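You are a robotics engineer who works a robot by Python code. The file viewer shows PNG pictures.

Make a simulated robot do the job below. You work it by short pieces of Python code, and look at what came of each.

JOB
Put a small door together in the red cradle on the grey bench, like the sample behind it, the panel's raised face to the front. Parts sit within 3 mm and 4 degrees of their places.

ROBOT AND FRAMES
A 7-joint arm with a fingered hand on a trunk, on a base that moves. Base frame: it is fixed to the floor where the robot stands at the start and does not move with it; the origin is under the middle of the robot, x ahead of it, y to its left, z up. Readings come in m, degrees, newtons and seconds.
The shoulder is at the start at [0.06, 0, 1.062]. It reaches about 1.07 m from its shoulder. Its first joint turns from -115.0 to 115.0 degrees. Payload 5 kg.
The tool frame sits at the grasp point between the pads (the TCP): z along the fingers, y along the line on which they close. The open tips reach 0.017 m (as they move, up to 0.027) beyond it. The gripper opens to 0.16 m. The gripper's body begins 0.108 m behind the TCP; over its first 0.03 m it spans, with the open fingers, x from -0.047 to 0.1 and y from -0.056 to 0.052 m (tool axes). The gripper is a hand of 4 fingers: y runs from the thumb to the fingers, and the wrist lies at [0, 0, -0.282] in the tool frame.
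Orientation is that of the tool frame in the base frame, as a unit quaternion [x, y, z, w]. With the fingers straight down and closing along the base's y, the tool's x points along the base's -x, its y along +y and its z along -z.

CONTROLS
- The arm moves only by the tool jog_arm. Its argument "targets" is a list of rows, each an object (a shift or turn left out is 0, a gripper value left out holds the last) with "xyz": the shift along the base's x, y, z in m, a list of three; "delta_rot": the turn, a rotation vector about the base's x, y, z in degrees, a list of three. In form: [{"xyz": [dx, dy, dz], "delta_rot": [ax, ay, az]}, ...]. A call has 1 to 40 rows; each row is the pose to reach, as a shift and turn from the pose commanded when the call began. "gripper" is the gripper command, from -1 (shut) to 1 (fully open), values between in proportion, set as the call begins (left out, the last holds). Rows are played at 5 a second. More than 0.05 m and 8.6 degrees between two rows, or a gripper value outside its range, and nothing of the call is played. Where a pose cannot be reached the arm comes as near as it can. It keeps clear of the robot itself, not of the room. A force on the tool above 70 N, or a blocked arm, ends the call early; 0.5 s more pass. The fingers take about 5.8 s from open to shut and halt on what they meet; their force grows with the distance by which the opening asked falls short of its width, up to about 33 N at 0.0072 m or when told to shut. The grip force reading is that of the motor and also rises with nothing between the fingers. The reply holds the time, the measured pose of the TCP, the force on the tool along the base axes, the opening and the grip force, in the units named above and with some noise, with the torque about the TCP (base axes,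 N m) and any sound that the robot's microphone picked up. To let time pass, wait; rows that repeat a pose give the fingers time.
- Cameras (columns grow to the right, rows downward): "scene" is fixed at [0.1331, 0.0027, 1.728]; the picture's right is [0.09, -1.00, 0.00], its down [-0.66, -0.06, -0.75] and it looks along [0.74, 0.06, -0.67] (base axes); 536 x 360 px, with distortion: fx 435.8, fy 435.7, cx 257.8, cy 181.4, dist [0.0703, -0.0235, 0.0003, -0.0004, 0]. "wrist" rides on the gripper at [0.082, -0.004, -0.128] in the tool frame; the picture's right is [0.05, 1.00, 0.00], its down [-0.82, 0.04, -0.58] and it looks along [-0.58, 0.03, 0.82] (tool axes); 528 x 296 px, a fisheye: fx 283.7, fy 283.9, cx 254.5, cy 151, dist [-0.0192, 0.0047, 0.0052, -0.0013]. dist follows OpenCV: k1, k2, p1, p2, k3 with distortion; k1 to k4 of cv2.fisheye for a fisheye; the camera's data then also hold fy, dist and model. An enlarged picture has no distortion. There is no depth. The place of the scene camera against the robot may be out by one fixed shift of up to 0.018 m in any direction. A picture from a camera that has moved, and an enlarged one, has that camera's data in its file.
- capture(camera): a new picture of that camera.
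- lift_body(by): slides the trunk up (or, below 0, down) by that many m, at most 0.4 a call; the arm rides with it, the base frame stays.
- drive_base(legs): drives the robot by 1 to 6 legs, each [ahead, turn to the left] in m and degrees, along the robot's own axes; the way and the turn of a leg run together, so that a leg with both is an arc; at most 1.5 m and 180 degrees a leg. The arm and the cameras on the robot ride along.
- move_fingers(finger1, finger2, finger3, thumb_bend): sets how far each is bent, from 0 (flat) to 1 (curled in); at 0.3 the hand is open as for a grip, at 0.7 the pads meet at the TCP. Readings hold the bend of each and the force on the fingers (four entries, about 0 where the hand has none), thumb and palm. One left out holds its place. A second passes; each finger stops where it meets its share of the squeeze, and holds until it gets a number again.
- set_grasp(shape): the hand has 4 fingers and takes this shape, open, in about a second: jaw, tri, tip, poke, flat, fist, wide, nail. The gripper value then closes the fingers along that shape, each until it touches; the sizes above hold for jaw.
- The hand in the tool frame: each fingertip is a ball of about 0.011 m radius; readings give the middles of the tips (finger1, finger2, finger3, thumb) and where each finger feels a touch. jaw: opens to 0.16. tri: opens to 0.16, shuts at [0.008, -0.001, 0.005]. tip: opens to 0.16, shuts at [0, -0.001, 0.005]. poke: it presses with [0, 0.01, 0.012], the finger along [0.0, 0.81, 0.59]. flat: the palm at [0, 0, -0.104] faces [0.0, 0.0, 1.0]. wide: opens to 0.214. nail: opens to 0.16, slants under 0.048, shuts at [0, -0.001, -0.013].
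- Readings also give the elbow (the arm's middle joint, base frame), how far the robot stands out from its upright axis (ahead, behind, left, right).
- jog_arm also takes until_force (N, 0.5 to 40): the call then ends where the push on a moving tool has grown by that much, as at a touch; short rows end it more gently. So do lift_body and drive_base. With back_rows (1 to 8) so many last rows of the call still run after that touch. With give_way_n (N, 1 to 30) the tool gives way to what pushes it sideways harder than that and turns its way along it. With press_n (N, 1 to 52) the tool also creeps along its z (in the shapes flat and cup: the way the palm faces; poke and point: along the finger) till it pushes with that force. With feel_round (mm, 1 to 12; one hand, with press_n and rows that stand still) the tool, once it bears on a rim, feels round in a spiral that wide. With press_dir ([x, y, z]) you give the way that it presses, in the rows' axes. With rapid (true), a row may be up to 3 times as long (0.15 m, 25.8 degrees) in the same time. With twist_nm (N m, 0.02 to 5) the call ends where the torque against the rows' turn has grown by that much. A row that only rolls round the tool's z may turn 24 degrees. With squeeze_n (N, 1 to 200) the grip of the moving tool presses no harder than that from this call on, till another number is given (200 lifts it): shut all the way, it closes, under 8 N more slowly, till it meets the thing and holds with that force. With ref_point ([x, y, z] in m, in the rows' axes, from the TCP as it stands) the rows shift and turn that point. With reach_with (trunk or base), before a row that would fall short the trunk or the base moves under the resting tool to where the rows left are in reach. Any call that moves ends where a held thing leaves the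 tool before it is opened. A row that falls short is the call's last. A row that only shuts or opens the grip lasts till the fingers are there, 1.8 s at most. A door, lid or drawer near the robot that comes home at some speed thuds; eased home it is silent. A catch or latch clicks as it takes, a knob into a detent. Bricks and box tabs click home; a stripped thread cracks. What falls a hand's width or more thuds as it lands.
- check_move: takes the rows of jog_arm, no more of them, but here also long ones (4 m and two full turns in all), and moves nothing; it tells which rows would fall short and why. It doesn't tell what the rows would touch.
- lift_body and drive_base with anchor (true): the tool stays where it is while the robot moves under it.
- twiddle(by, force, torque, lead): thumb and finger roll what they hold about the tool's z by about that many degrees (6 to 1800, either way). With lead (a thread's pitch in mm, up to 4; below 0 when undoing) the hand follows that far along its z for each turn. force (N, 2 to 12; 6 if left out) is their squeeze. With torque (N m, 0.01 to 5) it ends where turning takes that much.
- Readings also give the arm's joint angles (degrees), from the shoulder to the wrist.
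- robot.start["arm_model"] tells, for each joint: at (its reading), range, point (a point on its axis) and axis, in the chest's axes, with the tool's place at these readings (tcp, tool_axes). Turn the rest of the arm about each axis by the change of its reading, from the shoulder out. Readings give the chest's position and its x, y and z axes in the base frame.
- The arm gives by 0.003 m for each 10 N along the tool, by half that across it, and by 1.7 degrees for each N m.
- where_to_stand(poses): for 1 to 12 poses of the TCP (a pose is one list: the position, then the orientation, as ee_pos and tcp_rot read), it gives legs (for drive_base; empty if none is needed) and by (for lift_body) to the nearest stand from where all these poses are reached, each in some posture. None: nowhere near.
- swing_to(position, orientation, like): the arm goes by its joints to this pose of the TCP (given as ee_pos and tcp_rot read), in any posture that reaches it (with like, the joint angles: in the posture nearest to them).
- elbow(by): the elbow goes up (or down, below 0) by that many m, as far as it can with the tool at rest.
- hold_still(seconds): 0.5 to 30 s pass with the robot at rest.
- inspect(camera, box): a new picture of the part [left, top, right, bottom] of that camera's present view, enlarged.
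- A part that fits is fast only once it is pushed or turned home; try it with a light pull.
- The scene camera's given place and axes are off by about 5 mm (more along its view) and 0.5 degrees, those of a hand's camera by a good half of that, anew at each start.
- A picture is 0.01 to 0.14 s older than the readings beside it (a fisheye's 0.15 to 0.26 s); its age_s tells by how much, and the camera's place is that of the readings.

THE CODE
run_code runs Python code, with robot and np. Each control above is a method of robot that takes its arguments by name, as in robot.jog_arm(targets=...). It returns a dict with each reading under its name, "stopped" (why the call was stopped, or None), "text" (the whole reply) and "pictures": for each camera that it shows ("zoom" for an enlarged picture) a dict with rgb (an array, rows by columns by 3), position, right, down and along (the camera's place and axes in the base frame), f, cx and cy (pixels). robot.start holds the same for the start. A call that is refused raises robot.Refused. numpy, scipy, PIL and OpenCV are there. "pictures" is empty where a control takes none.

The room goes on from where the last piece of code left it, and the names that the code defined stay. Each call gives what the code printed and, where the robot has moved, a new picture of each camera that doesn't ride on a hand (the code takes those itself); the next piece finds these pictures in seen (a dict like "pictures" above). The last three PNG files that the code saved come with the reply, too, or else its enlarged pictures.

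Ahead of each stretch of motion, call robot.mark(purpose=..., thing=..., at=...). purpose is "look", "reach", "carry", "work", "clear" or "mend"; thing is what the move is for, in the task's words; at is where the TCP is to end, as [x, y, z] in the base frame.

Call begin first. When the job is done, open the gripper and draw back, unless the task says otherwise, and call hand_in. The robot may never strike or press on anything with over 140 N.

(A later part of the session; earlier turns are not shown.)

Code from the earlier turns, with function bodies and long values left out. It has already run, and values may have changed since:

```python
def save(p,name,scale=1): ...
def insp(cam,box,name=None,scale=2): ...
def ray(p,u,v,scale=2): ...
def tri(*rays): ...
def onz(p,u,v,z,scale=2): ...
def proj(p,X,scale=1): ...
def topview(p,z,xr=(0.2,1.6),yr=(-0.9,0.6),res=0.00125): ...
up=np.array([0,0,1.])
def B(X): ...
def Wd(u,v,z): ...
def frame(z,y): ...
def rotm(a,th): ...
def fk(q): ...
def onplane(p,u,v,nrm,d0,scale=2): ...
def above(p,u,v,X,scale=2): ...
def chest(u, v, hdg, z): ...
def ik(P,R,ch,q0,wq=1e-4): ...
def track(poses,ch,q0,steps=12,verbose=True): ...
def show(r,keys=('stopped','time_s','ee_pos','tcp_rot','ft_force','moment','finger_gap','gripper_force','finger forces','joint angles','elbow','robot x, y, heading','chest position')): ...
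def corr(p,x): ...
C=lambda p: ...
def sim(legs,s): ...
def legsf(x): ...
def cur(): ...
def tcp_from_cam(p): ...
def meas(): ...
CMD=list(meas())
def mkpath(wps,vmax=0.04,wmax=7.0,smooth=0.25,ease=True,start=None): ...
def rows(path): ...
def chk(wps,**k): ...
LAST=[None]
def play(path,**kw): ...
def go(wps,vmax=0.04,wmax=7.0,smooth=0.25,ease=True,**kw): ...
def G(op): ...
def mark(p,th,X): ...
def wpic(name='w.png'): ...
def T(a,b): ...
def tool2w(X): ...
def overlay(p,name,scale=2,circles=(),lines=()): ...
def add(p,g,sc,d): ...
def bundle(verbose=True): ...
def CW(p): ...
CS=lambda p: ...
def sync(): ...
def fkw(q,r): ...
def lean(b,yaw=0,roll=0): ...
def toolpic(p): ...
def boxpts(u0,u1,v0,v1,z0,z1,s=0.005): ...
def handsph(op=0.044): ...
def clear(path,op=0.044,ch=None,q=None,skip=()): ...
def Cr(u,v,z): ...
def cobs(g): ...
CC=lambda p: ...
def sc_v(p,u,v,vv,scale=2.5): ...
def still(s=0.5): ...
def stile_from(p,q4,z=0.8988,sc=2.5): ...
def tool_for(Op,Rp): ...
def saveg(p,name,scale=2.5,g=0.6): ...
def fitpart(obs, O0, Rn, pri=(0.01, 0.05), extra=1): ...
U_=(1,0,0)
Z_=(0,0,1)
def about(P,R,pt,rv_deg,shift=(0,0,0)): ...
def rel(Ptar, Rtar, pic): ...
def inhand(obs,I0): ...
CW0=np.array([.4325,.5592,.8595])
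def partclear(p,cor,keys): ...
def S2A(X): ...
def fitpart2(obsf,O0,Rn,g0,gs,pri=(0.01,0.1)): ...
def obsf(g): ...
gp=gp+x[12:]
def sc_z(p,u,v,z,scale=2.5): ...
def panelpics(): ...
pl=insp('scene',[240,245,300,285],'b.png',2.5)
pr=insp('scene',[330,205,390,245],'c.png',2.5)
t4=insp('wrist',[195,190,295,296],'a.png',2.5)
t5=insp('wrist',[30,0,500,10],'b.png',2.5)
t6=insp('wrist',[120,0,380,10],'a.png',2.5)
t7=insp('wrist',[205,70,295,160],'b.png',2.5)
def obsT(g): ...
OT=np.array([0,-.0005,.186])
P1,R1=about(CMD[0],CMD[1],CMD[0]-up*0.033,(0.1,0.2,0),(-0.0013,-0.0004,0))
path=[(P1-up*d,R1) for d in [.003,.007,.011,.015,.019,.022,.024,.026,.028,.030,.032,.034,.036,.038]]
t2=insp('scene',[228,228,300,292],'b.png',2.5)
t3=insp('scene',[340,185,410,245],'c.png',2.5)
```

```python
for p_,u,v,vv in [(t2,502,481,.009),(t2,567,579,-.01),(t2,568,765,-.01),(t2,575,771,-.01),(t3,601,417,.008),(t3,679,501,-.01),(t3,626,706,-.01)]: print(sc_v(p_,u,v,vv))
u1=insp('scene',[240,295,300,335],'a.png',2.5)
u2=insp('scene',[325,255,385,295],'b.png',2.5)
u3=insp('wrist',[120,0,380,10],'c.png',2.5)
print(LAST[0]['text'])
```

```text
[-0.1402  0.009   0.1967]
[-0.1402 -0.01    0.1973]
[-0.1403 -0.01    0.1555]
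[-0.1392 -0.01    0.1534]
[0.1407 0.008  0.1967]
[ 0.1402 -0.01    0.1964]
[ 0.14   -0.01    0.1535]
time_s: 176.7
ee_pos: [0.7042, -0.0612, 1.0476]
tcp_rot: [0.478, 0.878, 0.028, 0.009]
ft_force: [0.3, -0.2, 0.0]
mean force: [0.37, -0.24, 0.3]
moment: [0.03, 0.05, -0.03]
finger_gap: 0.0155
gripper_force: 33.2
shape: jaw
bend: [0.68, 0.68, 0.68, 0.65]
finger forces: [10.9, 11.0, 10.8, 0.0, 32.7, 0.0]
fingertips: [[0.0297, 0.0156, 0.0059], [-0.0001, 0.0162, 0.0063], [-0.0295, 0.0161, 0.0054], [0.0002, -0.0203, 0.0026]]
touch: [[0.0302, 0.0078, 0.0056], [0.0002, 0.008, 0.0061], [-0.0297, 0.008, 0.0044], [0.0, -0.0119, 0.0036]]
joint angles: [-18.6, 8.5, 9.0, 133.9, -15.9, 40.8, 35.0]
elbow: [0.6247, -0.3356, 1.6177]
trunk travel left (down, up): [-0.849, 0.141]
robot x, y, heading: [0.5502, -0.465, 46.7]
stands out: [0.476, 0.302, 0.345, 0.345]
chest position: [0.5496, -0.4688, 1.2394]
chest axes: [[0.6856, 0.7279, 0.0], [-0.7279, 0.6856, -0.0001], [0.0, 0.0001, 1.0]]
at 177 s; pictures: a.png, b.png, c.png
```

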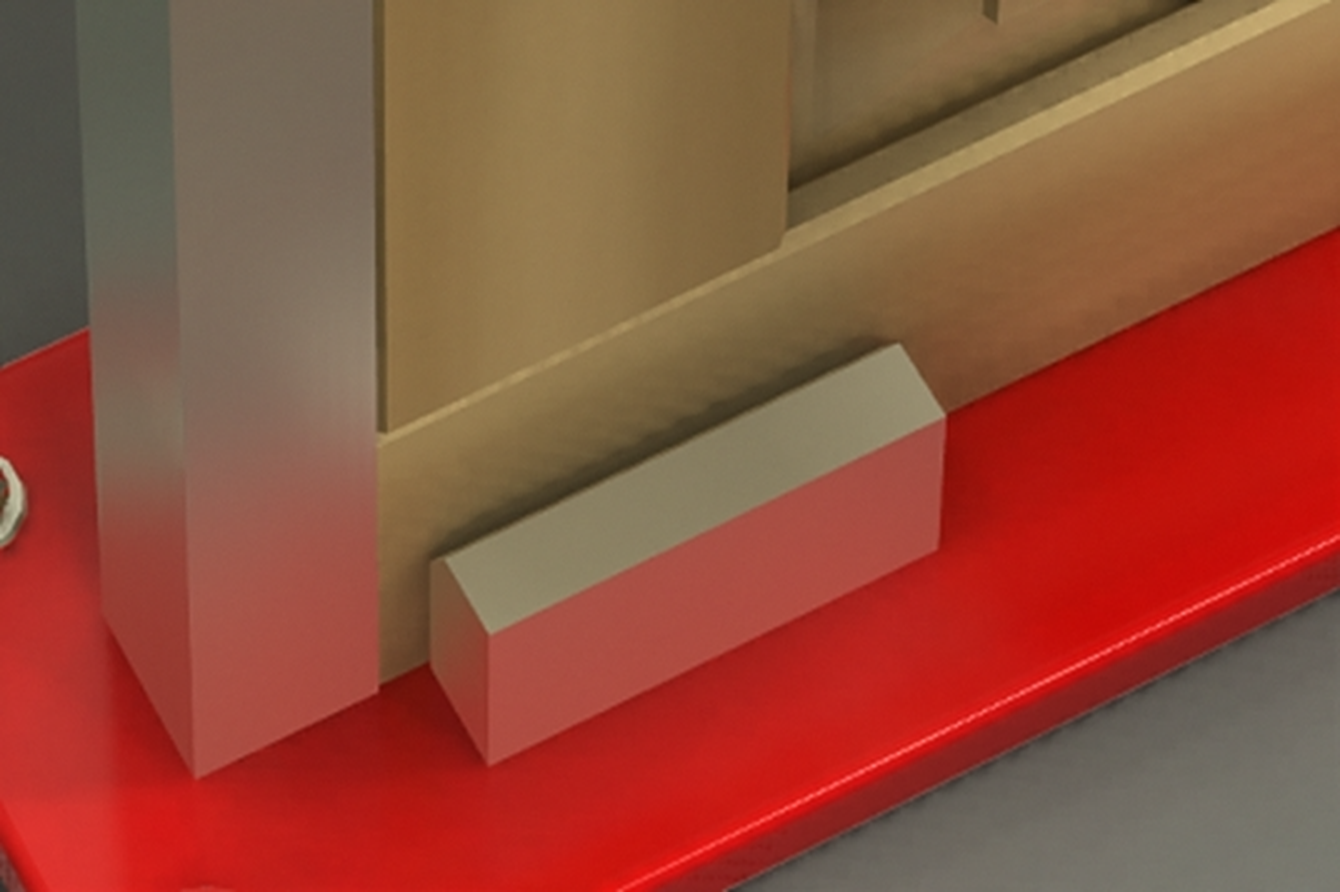

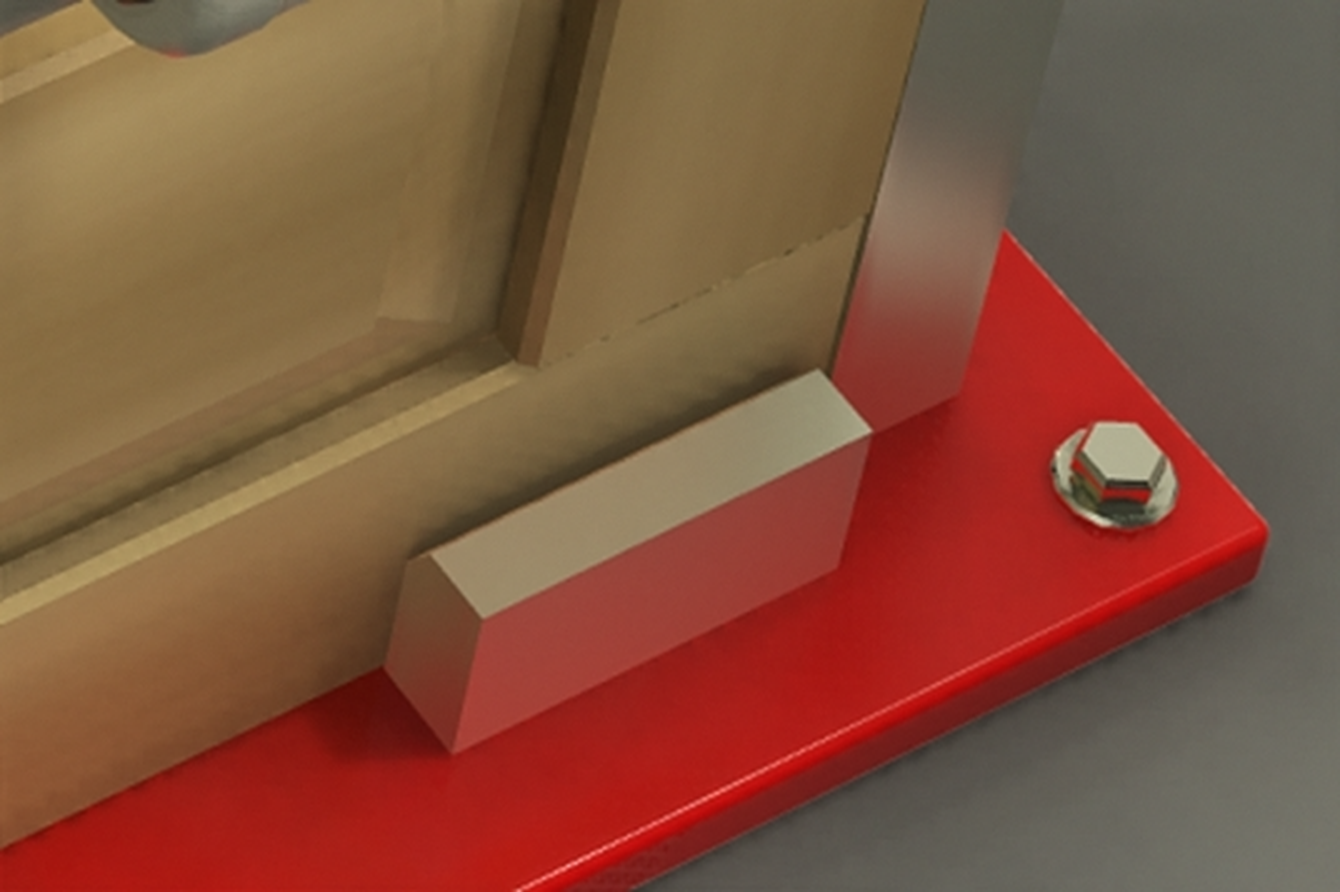

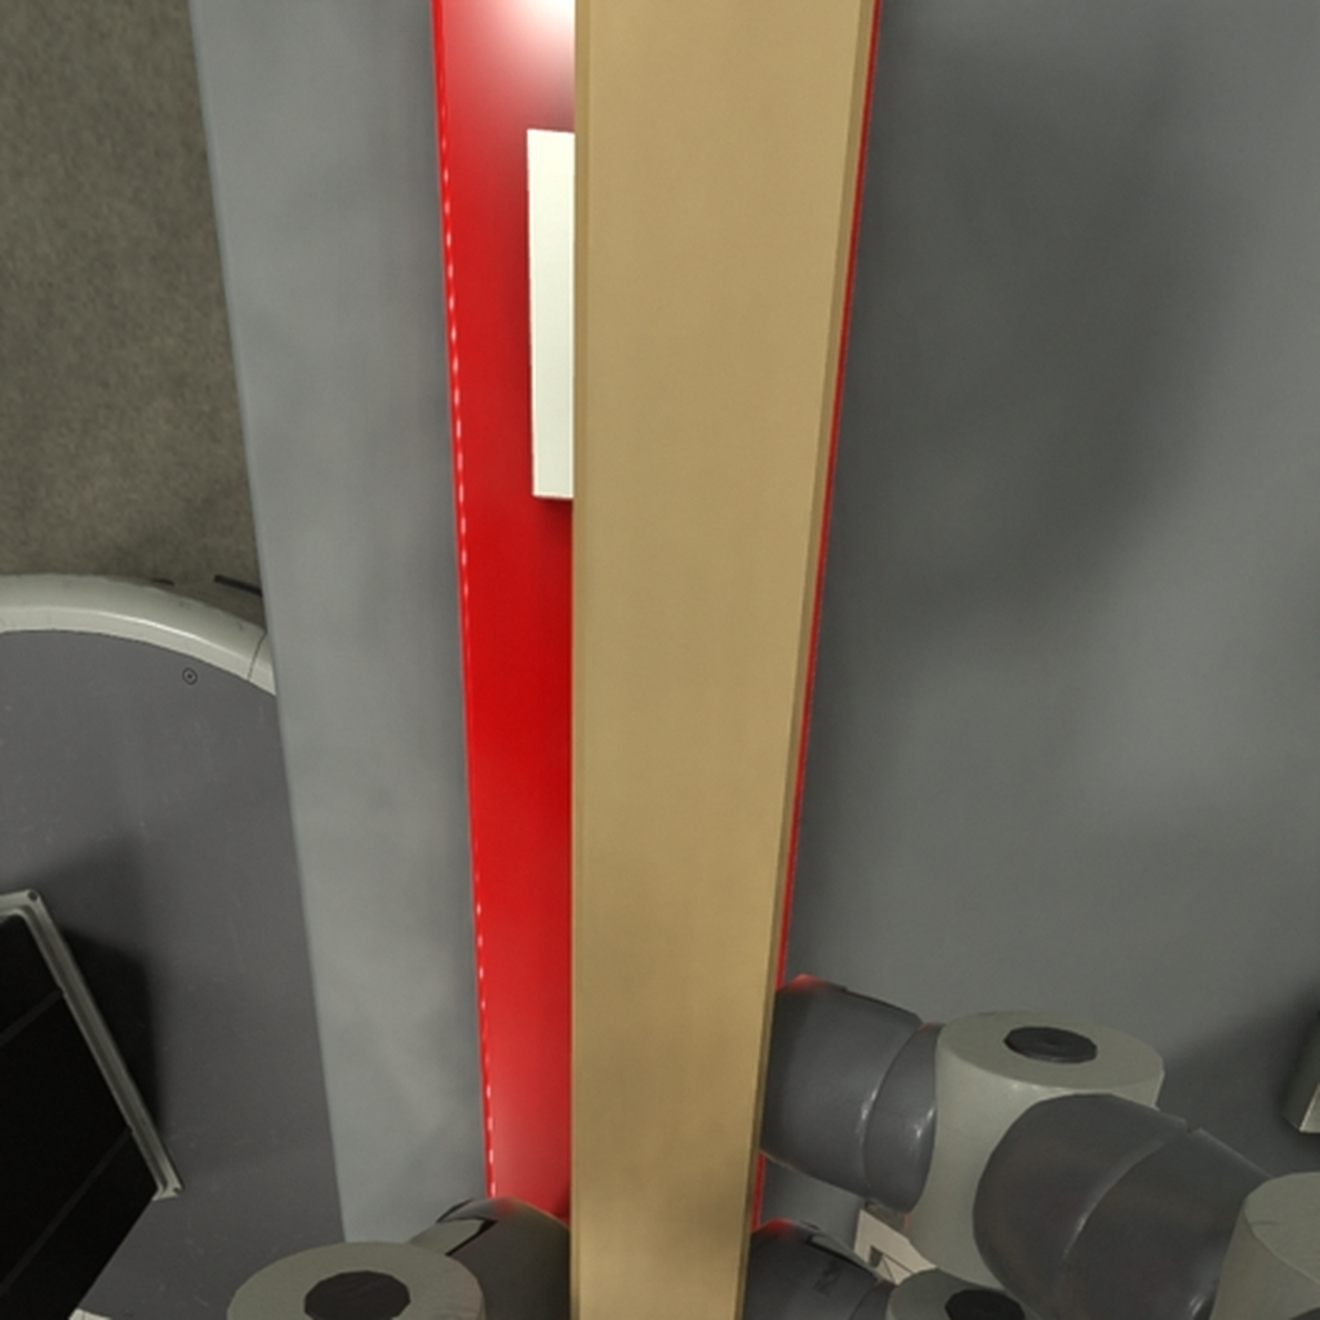

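```python
mark('work','top rail',CMD[0]-up*0.001)
r=play([(CMD[0]-up*d,CMD[1]) for d in np.arange(.0015,.0121,.0015)],until_force=20)
t2=insp('scene',[228,228,300,292],'b.png',2.5)
t3=insp('scene',[340,185,410,245],'c.png',2.5)
```

```text
{'stopped': "stopped in row 7: the force on the tool changed by as much as was asked; the commanded pose now lies on the row's line, as far along as the tool got", 'time_s': 178.7, 'finger_gap': 0.0153, 'gripper_force': 32.8, 'bend': [0.67, 0.67, 0.67, 0.66], 'finger forces': [11.0, 10.7, 10.7, 0.0, 31.9, 0.1], 'fingertips': [[0.0297, 0.0156, 0.0059], [-0.0001, 0.0162, 0.0063], [-0.0295, 0.0161, 0.0054], [0.0002, -0.0203, 0.0026]], 'touch': [[0.03, 0.0083, 0.0047], [0.0, 0.0079, 0.0064], [-0.0296, 0.0079, 0.0059], [0.0002, -0.0108, 0.004]], 'joint angles': [-18.7, 8.5, 8.9, 133.9, -16.0, 40.8, 35.2], "joints allow a turn about the tool's z of": [140.0, -240.0], 'stopped in row 7': "the force on the tool changed by as much as was asked; the commanded pose now lies on the row's line, as far along as the tool got"}
F [-0.4  0.7  2.2] M [ 0.08 -0.04  0.01] elbow [0.62  0.345 1.618] chest [0.691 0.209 1.239]
TCP [0.4319 0.5599 1.0471] err mm [-0.1  0.5 11.8] deg [ 0.09 -0.03 -0.01]
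at 179 s; pictures: scene, b.png, c.png
```

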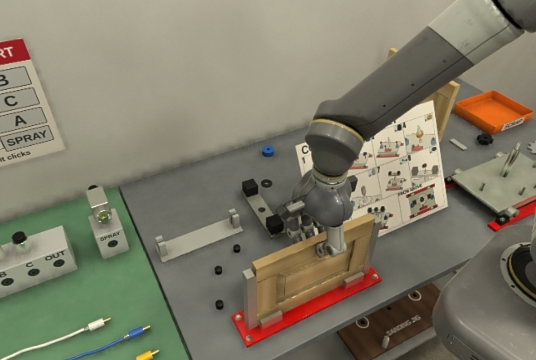

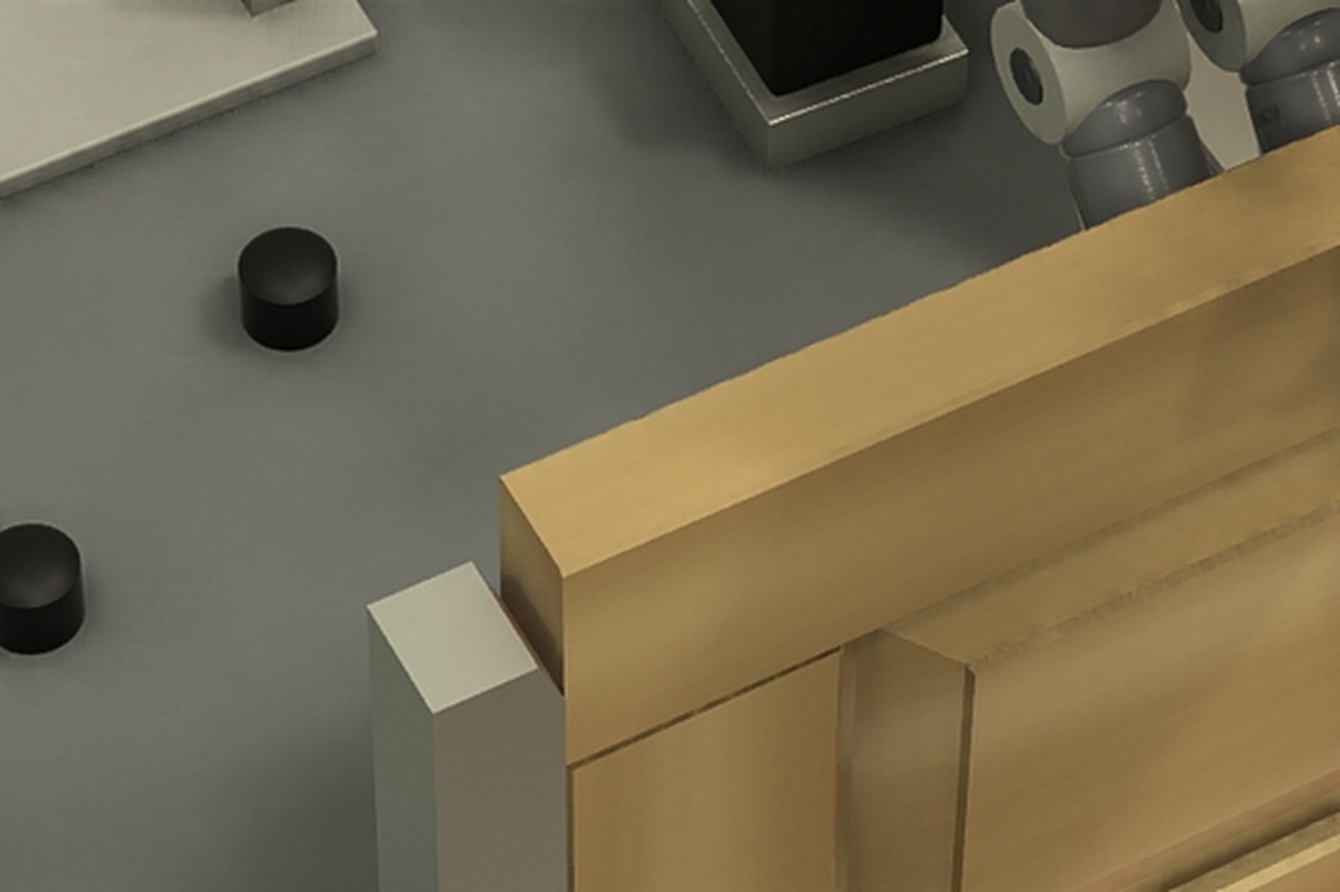

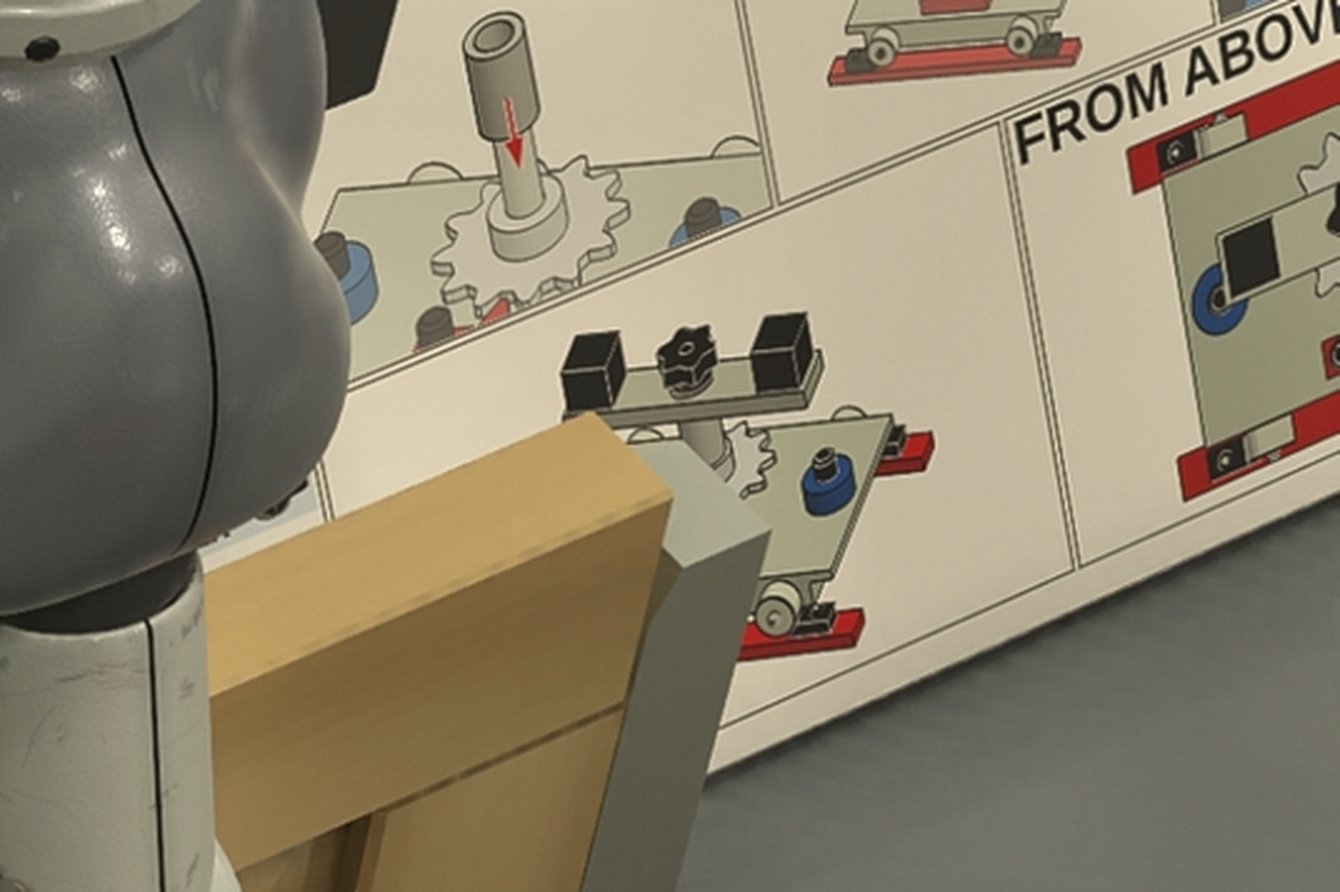

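```python
b0=B(CMD[0])
wps=[(Wd(b0[0],b0[1],1.12),CMD[1]),(Wd(b0[0]-0.01,0.515,1.19),CMD[1])]
path=chk(wps,vmax=0.03,smooth=0.2);clear(path,0.055)
mark('clear','top rail',wps[-1][0])
play([tuple(CMD)],gripper=G(0.055))
play(path)
still(1.0)
v1=insp('scene',[220,195,410,350],'a.png',2.5)
v2=insp('wrist',[170,0,450,190],'b.png',2.5)
v3=insp('wrist',[130,0,500,10],'c.png',2.5)
```

```text
7 rows every row is in reach
fingertips at the last pose, as now bent (base frame): [[0.659, -0.044, 1.185], [0.675, -0.069, 1.185], [0.692, -0.094, 1.185], [0.645, -0.089, 1.186]]
ikerr 0.000 [-21.  -9.  12. 128. -19.  68.  28.] {}
{'stopped': None, 'time_s': 180.4, 'mean force': [0.14, -0.37, 0.06], 'finger_gap': 0.0547, 'gripper_force': 0.1, 'bend': [0.56, 0.56, 0.56, 0.56], 'finger forces': [0.0, 0.1, 0.0, 0.0, 0.1, 0.0], 'fingertips': [[0.0299, 0.0375, 0.0056], [-0.0007, 0.0381, 0.0072], [-0.0298, 0.0382, 0.0071], [0.0004, -0.0396, 0.0041]], 'joint angles': [-18.6, 8.6, 8.9, 133.8, -15.9, 40.8, 35.1], "joints allow a turn about the tool's z of": [140.0, -240.0]}
F [ 0.4 -0.   0.1] M [ 0.   -0.01  0.  ] elbow [0.621 0.348 1.616] chest [0.691 0.209 1.239]
TCP [0.4319 0.5599 1.0473] err mm [-0.1 -0.   0.2] deg [-0.06  0.01 -0.01]
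{'stopped': None, 'time_s': 182.3, 'finger_gap': 0.0548, 'gripper_force': 0.0, 'bend': [0.56, 0.56, 0.56, 0.56], 'finger forces': [0.1, 0.1, 0.0, 0.1, 0.1, 0.1], 'fingertips': [[0.0299, 0.0375, 0.0056], [-0.0007, 0.0381, 0.0072], [-0.0298, 0.0382, 0.0071], [0.0004, -0.0396, 0.0041]], 'joint angles': [-20.4, -9.1, 12.1, 127.9, -19.3, 68.7, 27.5], "joints allow a turn about the tool's z of": [150.0, -200.0]}
F [ 0.5  0.  -0.4] M [ 0.04 -0.03  0.02] elbow [0.683 0.246 1.626] chest [0.691 0.209 1.239]
TCP [0.4218 0.5146 1.19  ] err mm [-0.1 -0.4 -0. ] deg [ 0.   -0.1   0.08]
t 183.3 Fmean [-0.11  0.53  0.03] M [ 0.014  0.003 -0.01 ] gap 0.0548 [0.0, 0.0, 0.0, 0.0, 0.0, 0.0] TCP [0.4221 0.5148 1.1897]
at 183 s; pictures: scene, a.png, b.png, c.png
```

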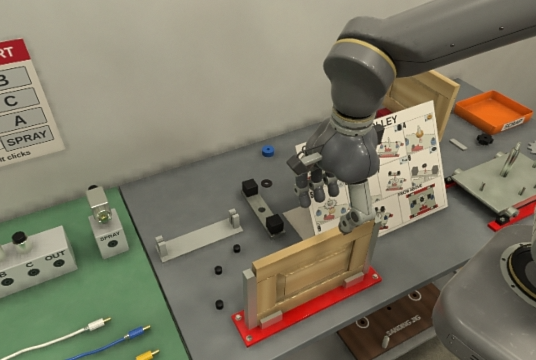

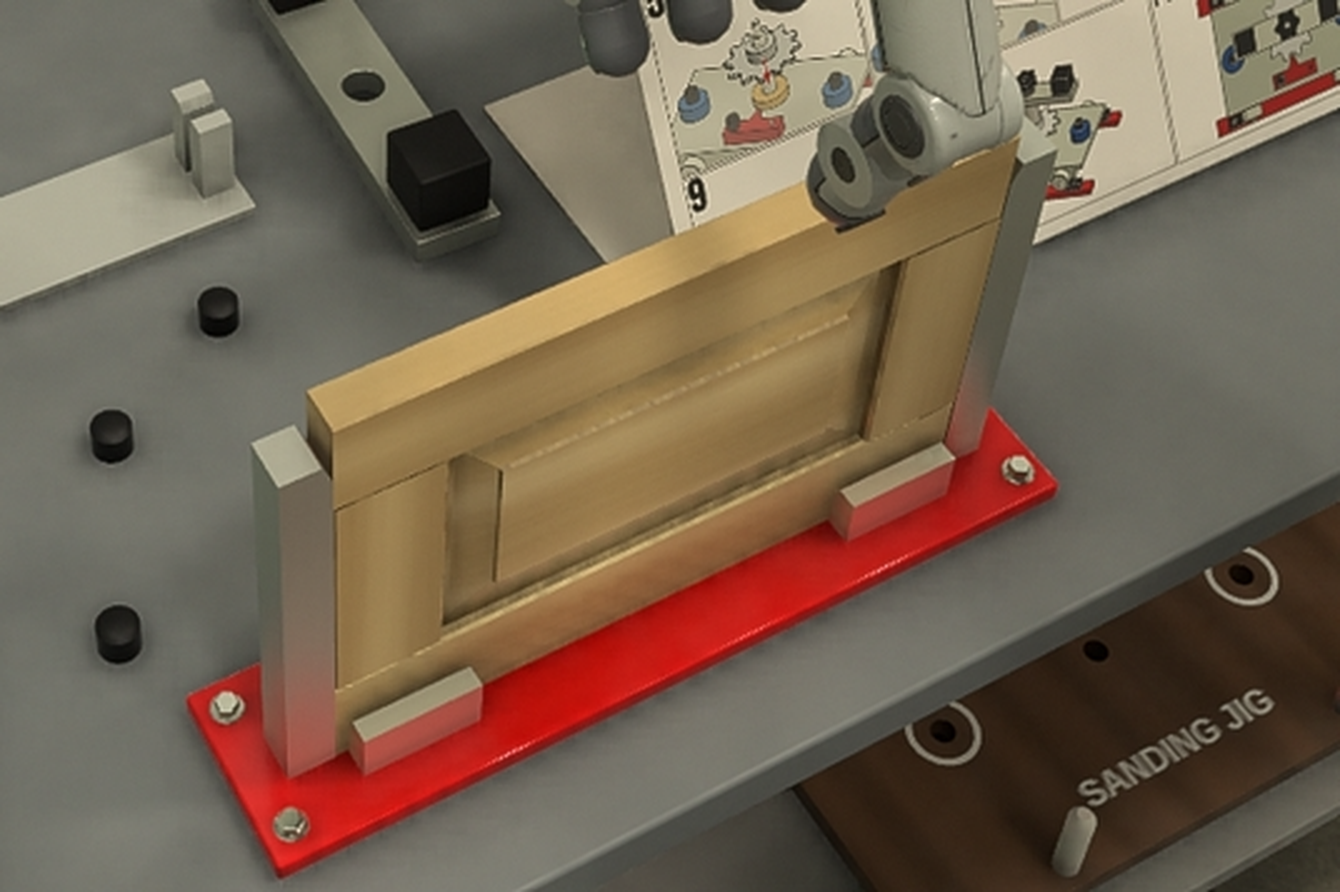

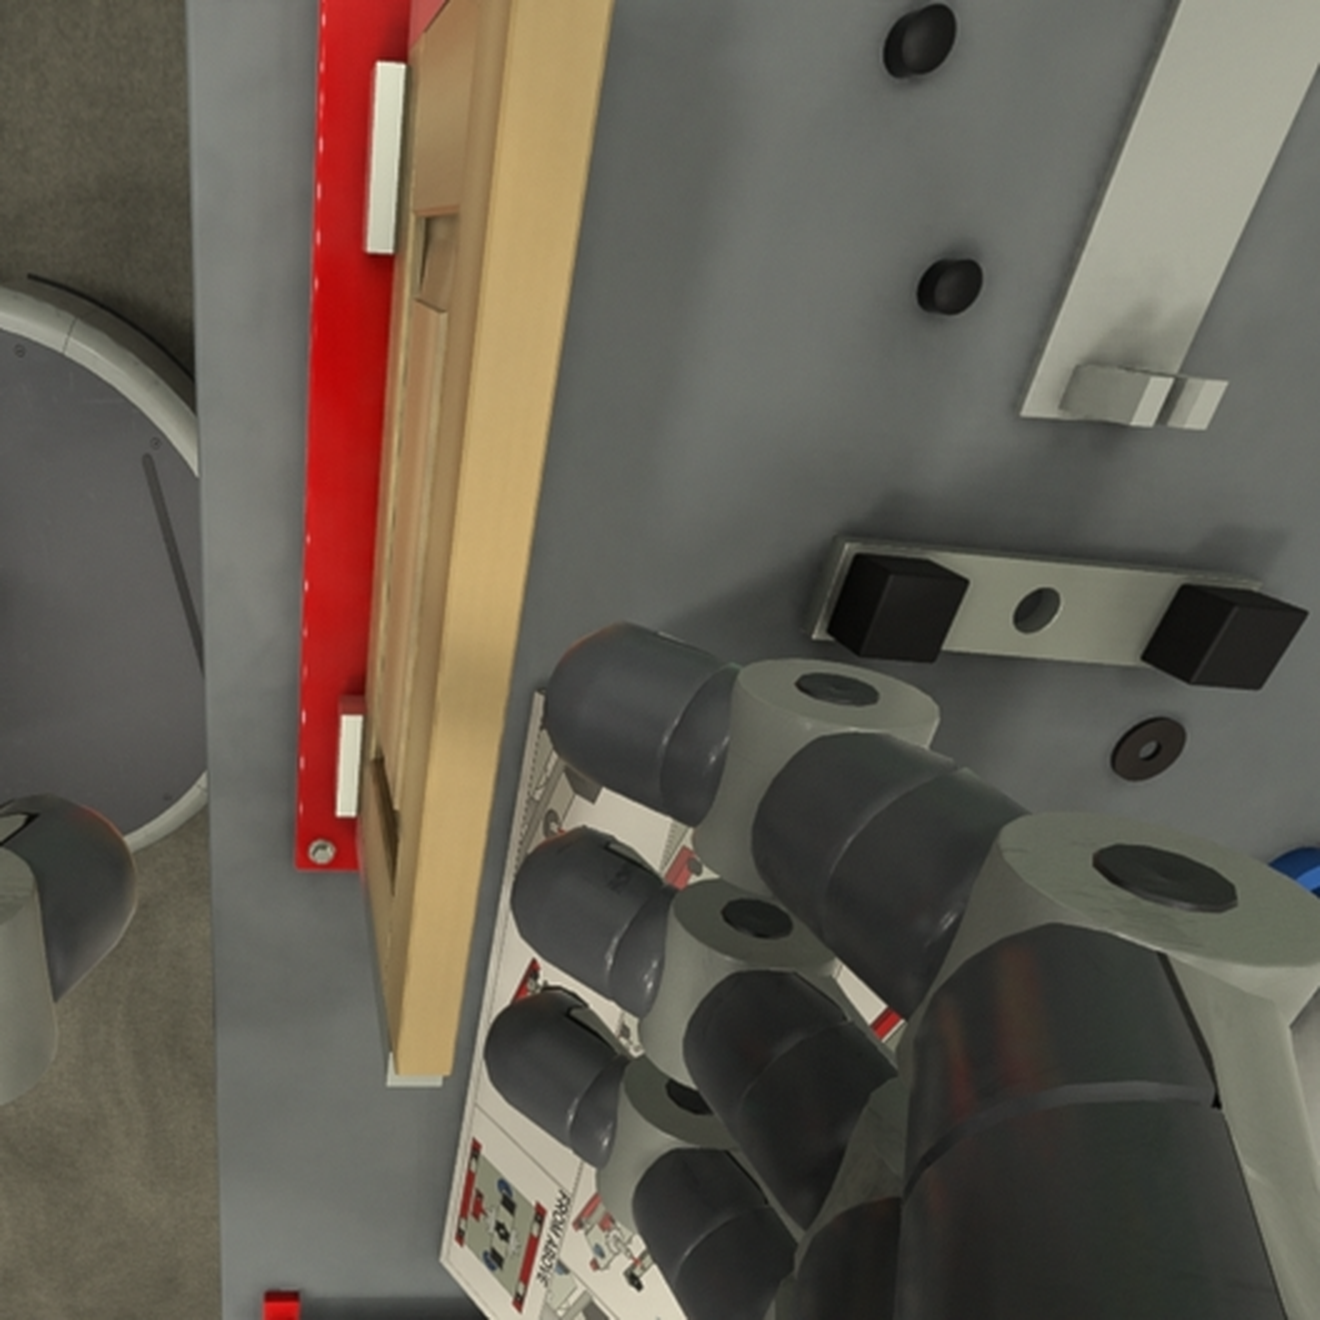

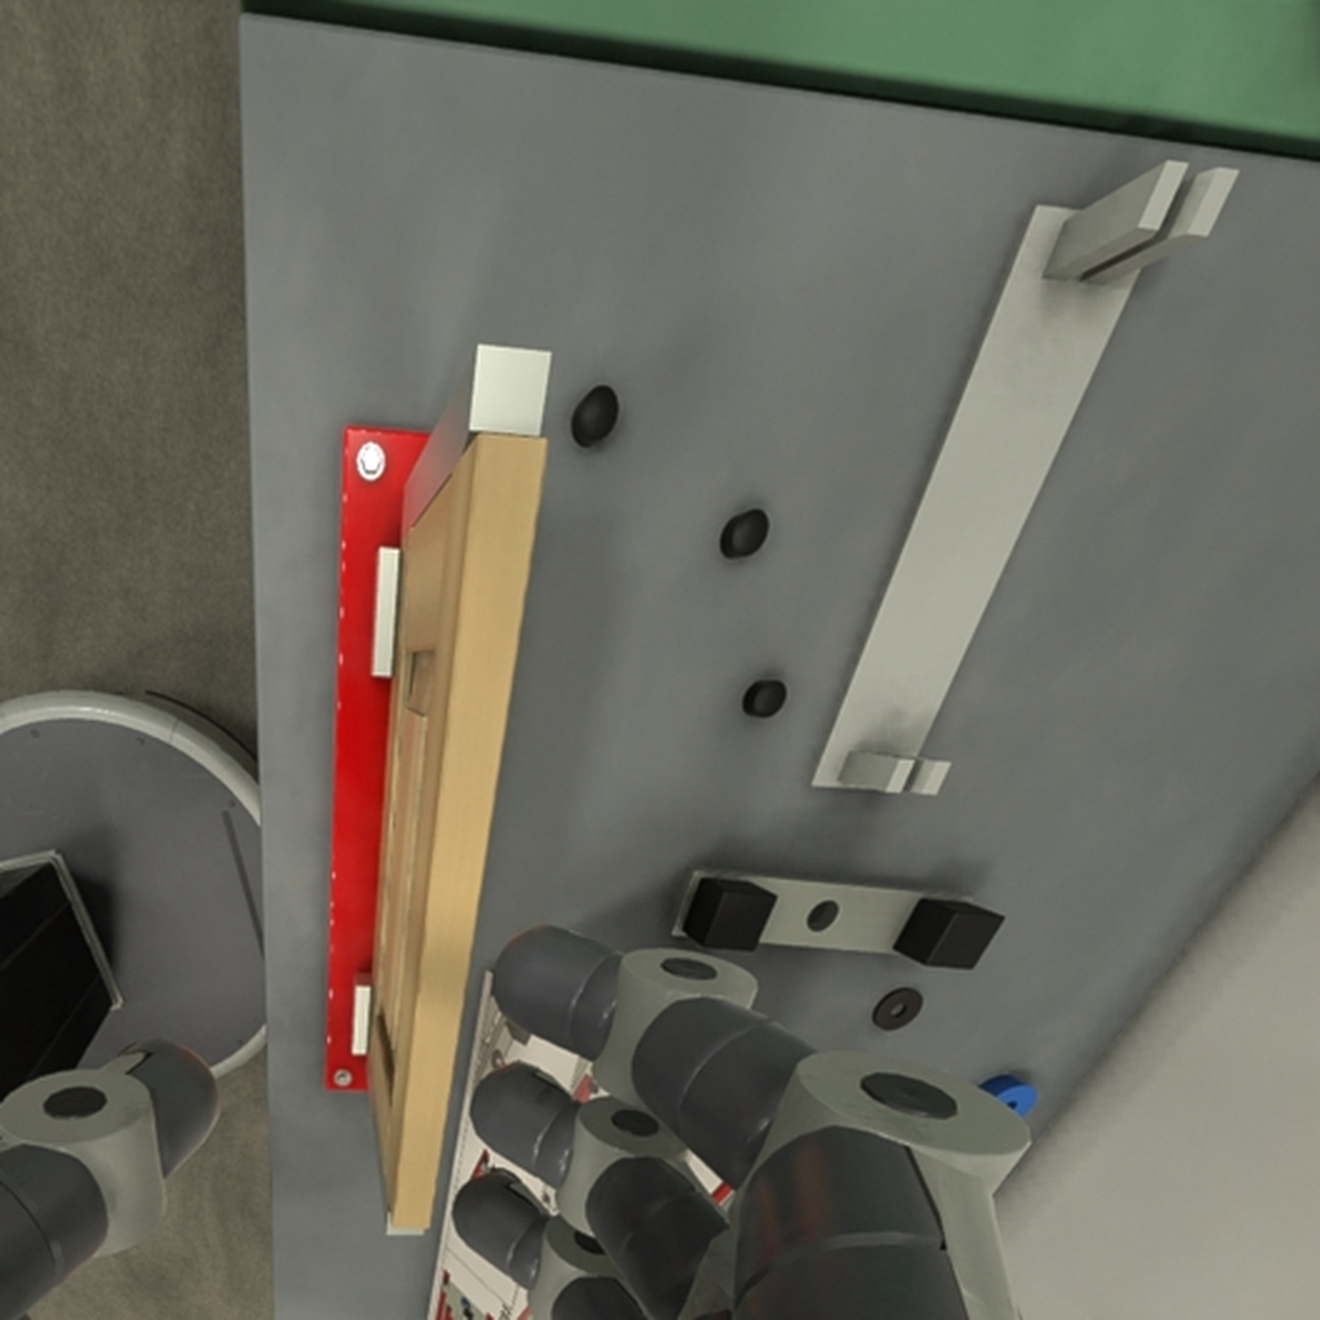

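```python
v4=insp('scene',[228,228,300,292],'a.png',2.5)
for nm,p_,u,v,z_ in [('postL f',v3,471,430,.1805),('postL b',v3,540,435,.1805),('rail Lf',v3,478,434,.199),('rail Lb',v3,547,439,.199),('postR f',v2,387,1086,.1805),('postR b',v2,442,1086,.1805),('rail Rf',v2,397,1073,.199),('rail Rb',v2,453,1075,.199)]:
    print(nm,B(onz(CW(p_),u,v,CW0[2]+z_,2.5))-CW0)
for u,v in [(331,432),(333,510),(337,688),(1018,139),(1001,219),(951,406)]: print(sc_v(v1,u,v,-.01))
```

```text
postL f [-0.145  -0.009   0.1805]
postL b [-0.1453  0.0109  0.1805]
rail Lf [-0.1405 -0.01    0.199 ]
rail Lb [-0.1408  0.0087  0.199 ]
postR f [ 0.1629 -0.0089  0.1805]
postR b [0.1628 0.0113 0.1805]
rail Rf [ 0.1399 -0.0089  0.199 ]
rail Rb [0.1407 0.0102 0.199 ]
[-0.1414 -0.01    0.1985]
[-0.141  -0.01    0.1559]
[-0.14   -0.01    0.0466]
[ 0.1381 -0.01    0.1971]
[ 0.1397 -0.01    0.1531]
[ 0.1382 -0.01    0.0419]
at 183 s; pictures: a.png
```

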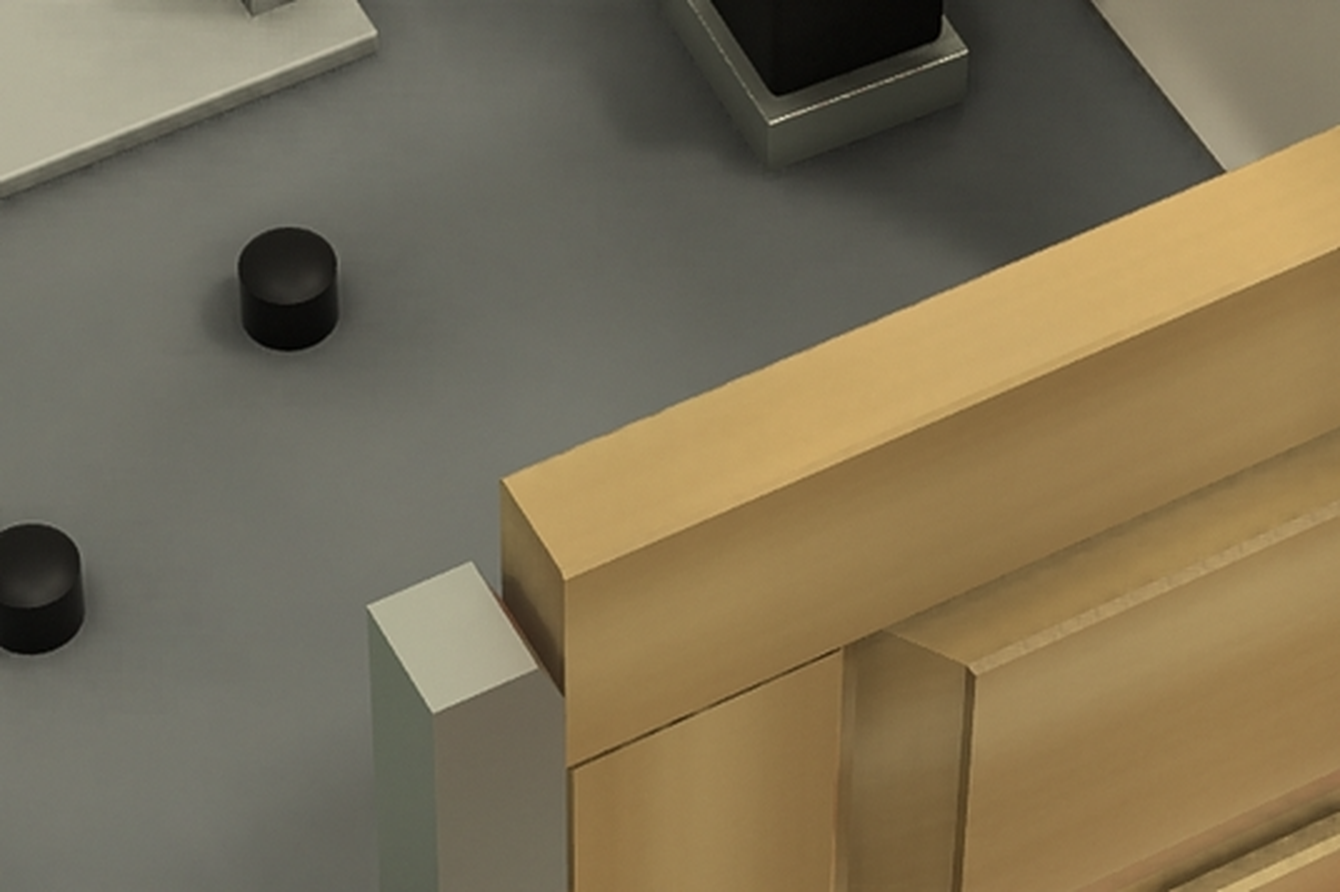

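Request:
hand_in()

```text
Handed in.
```

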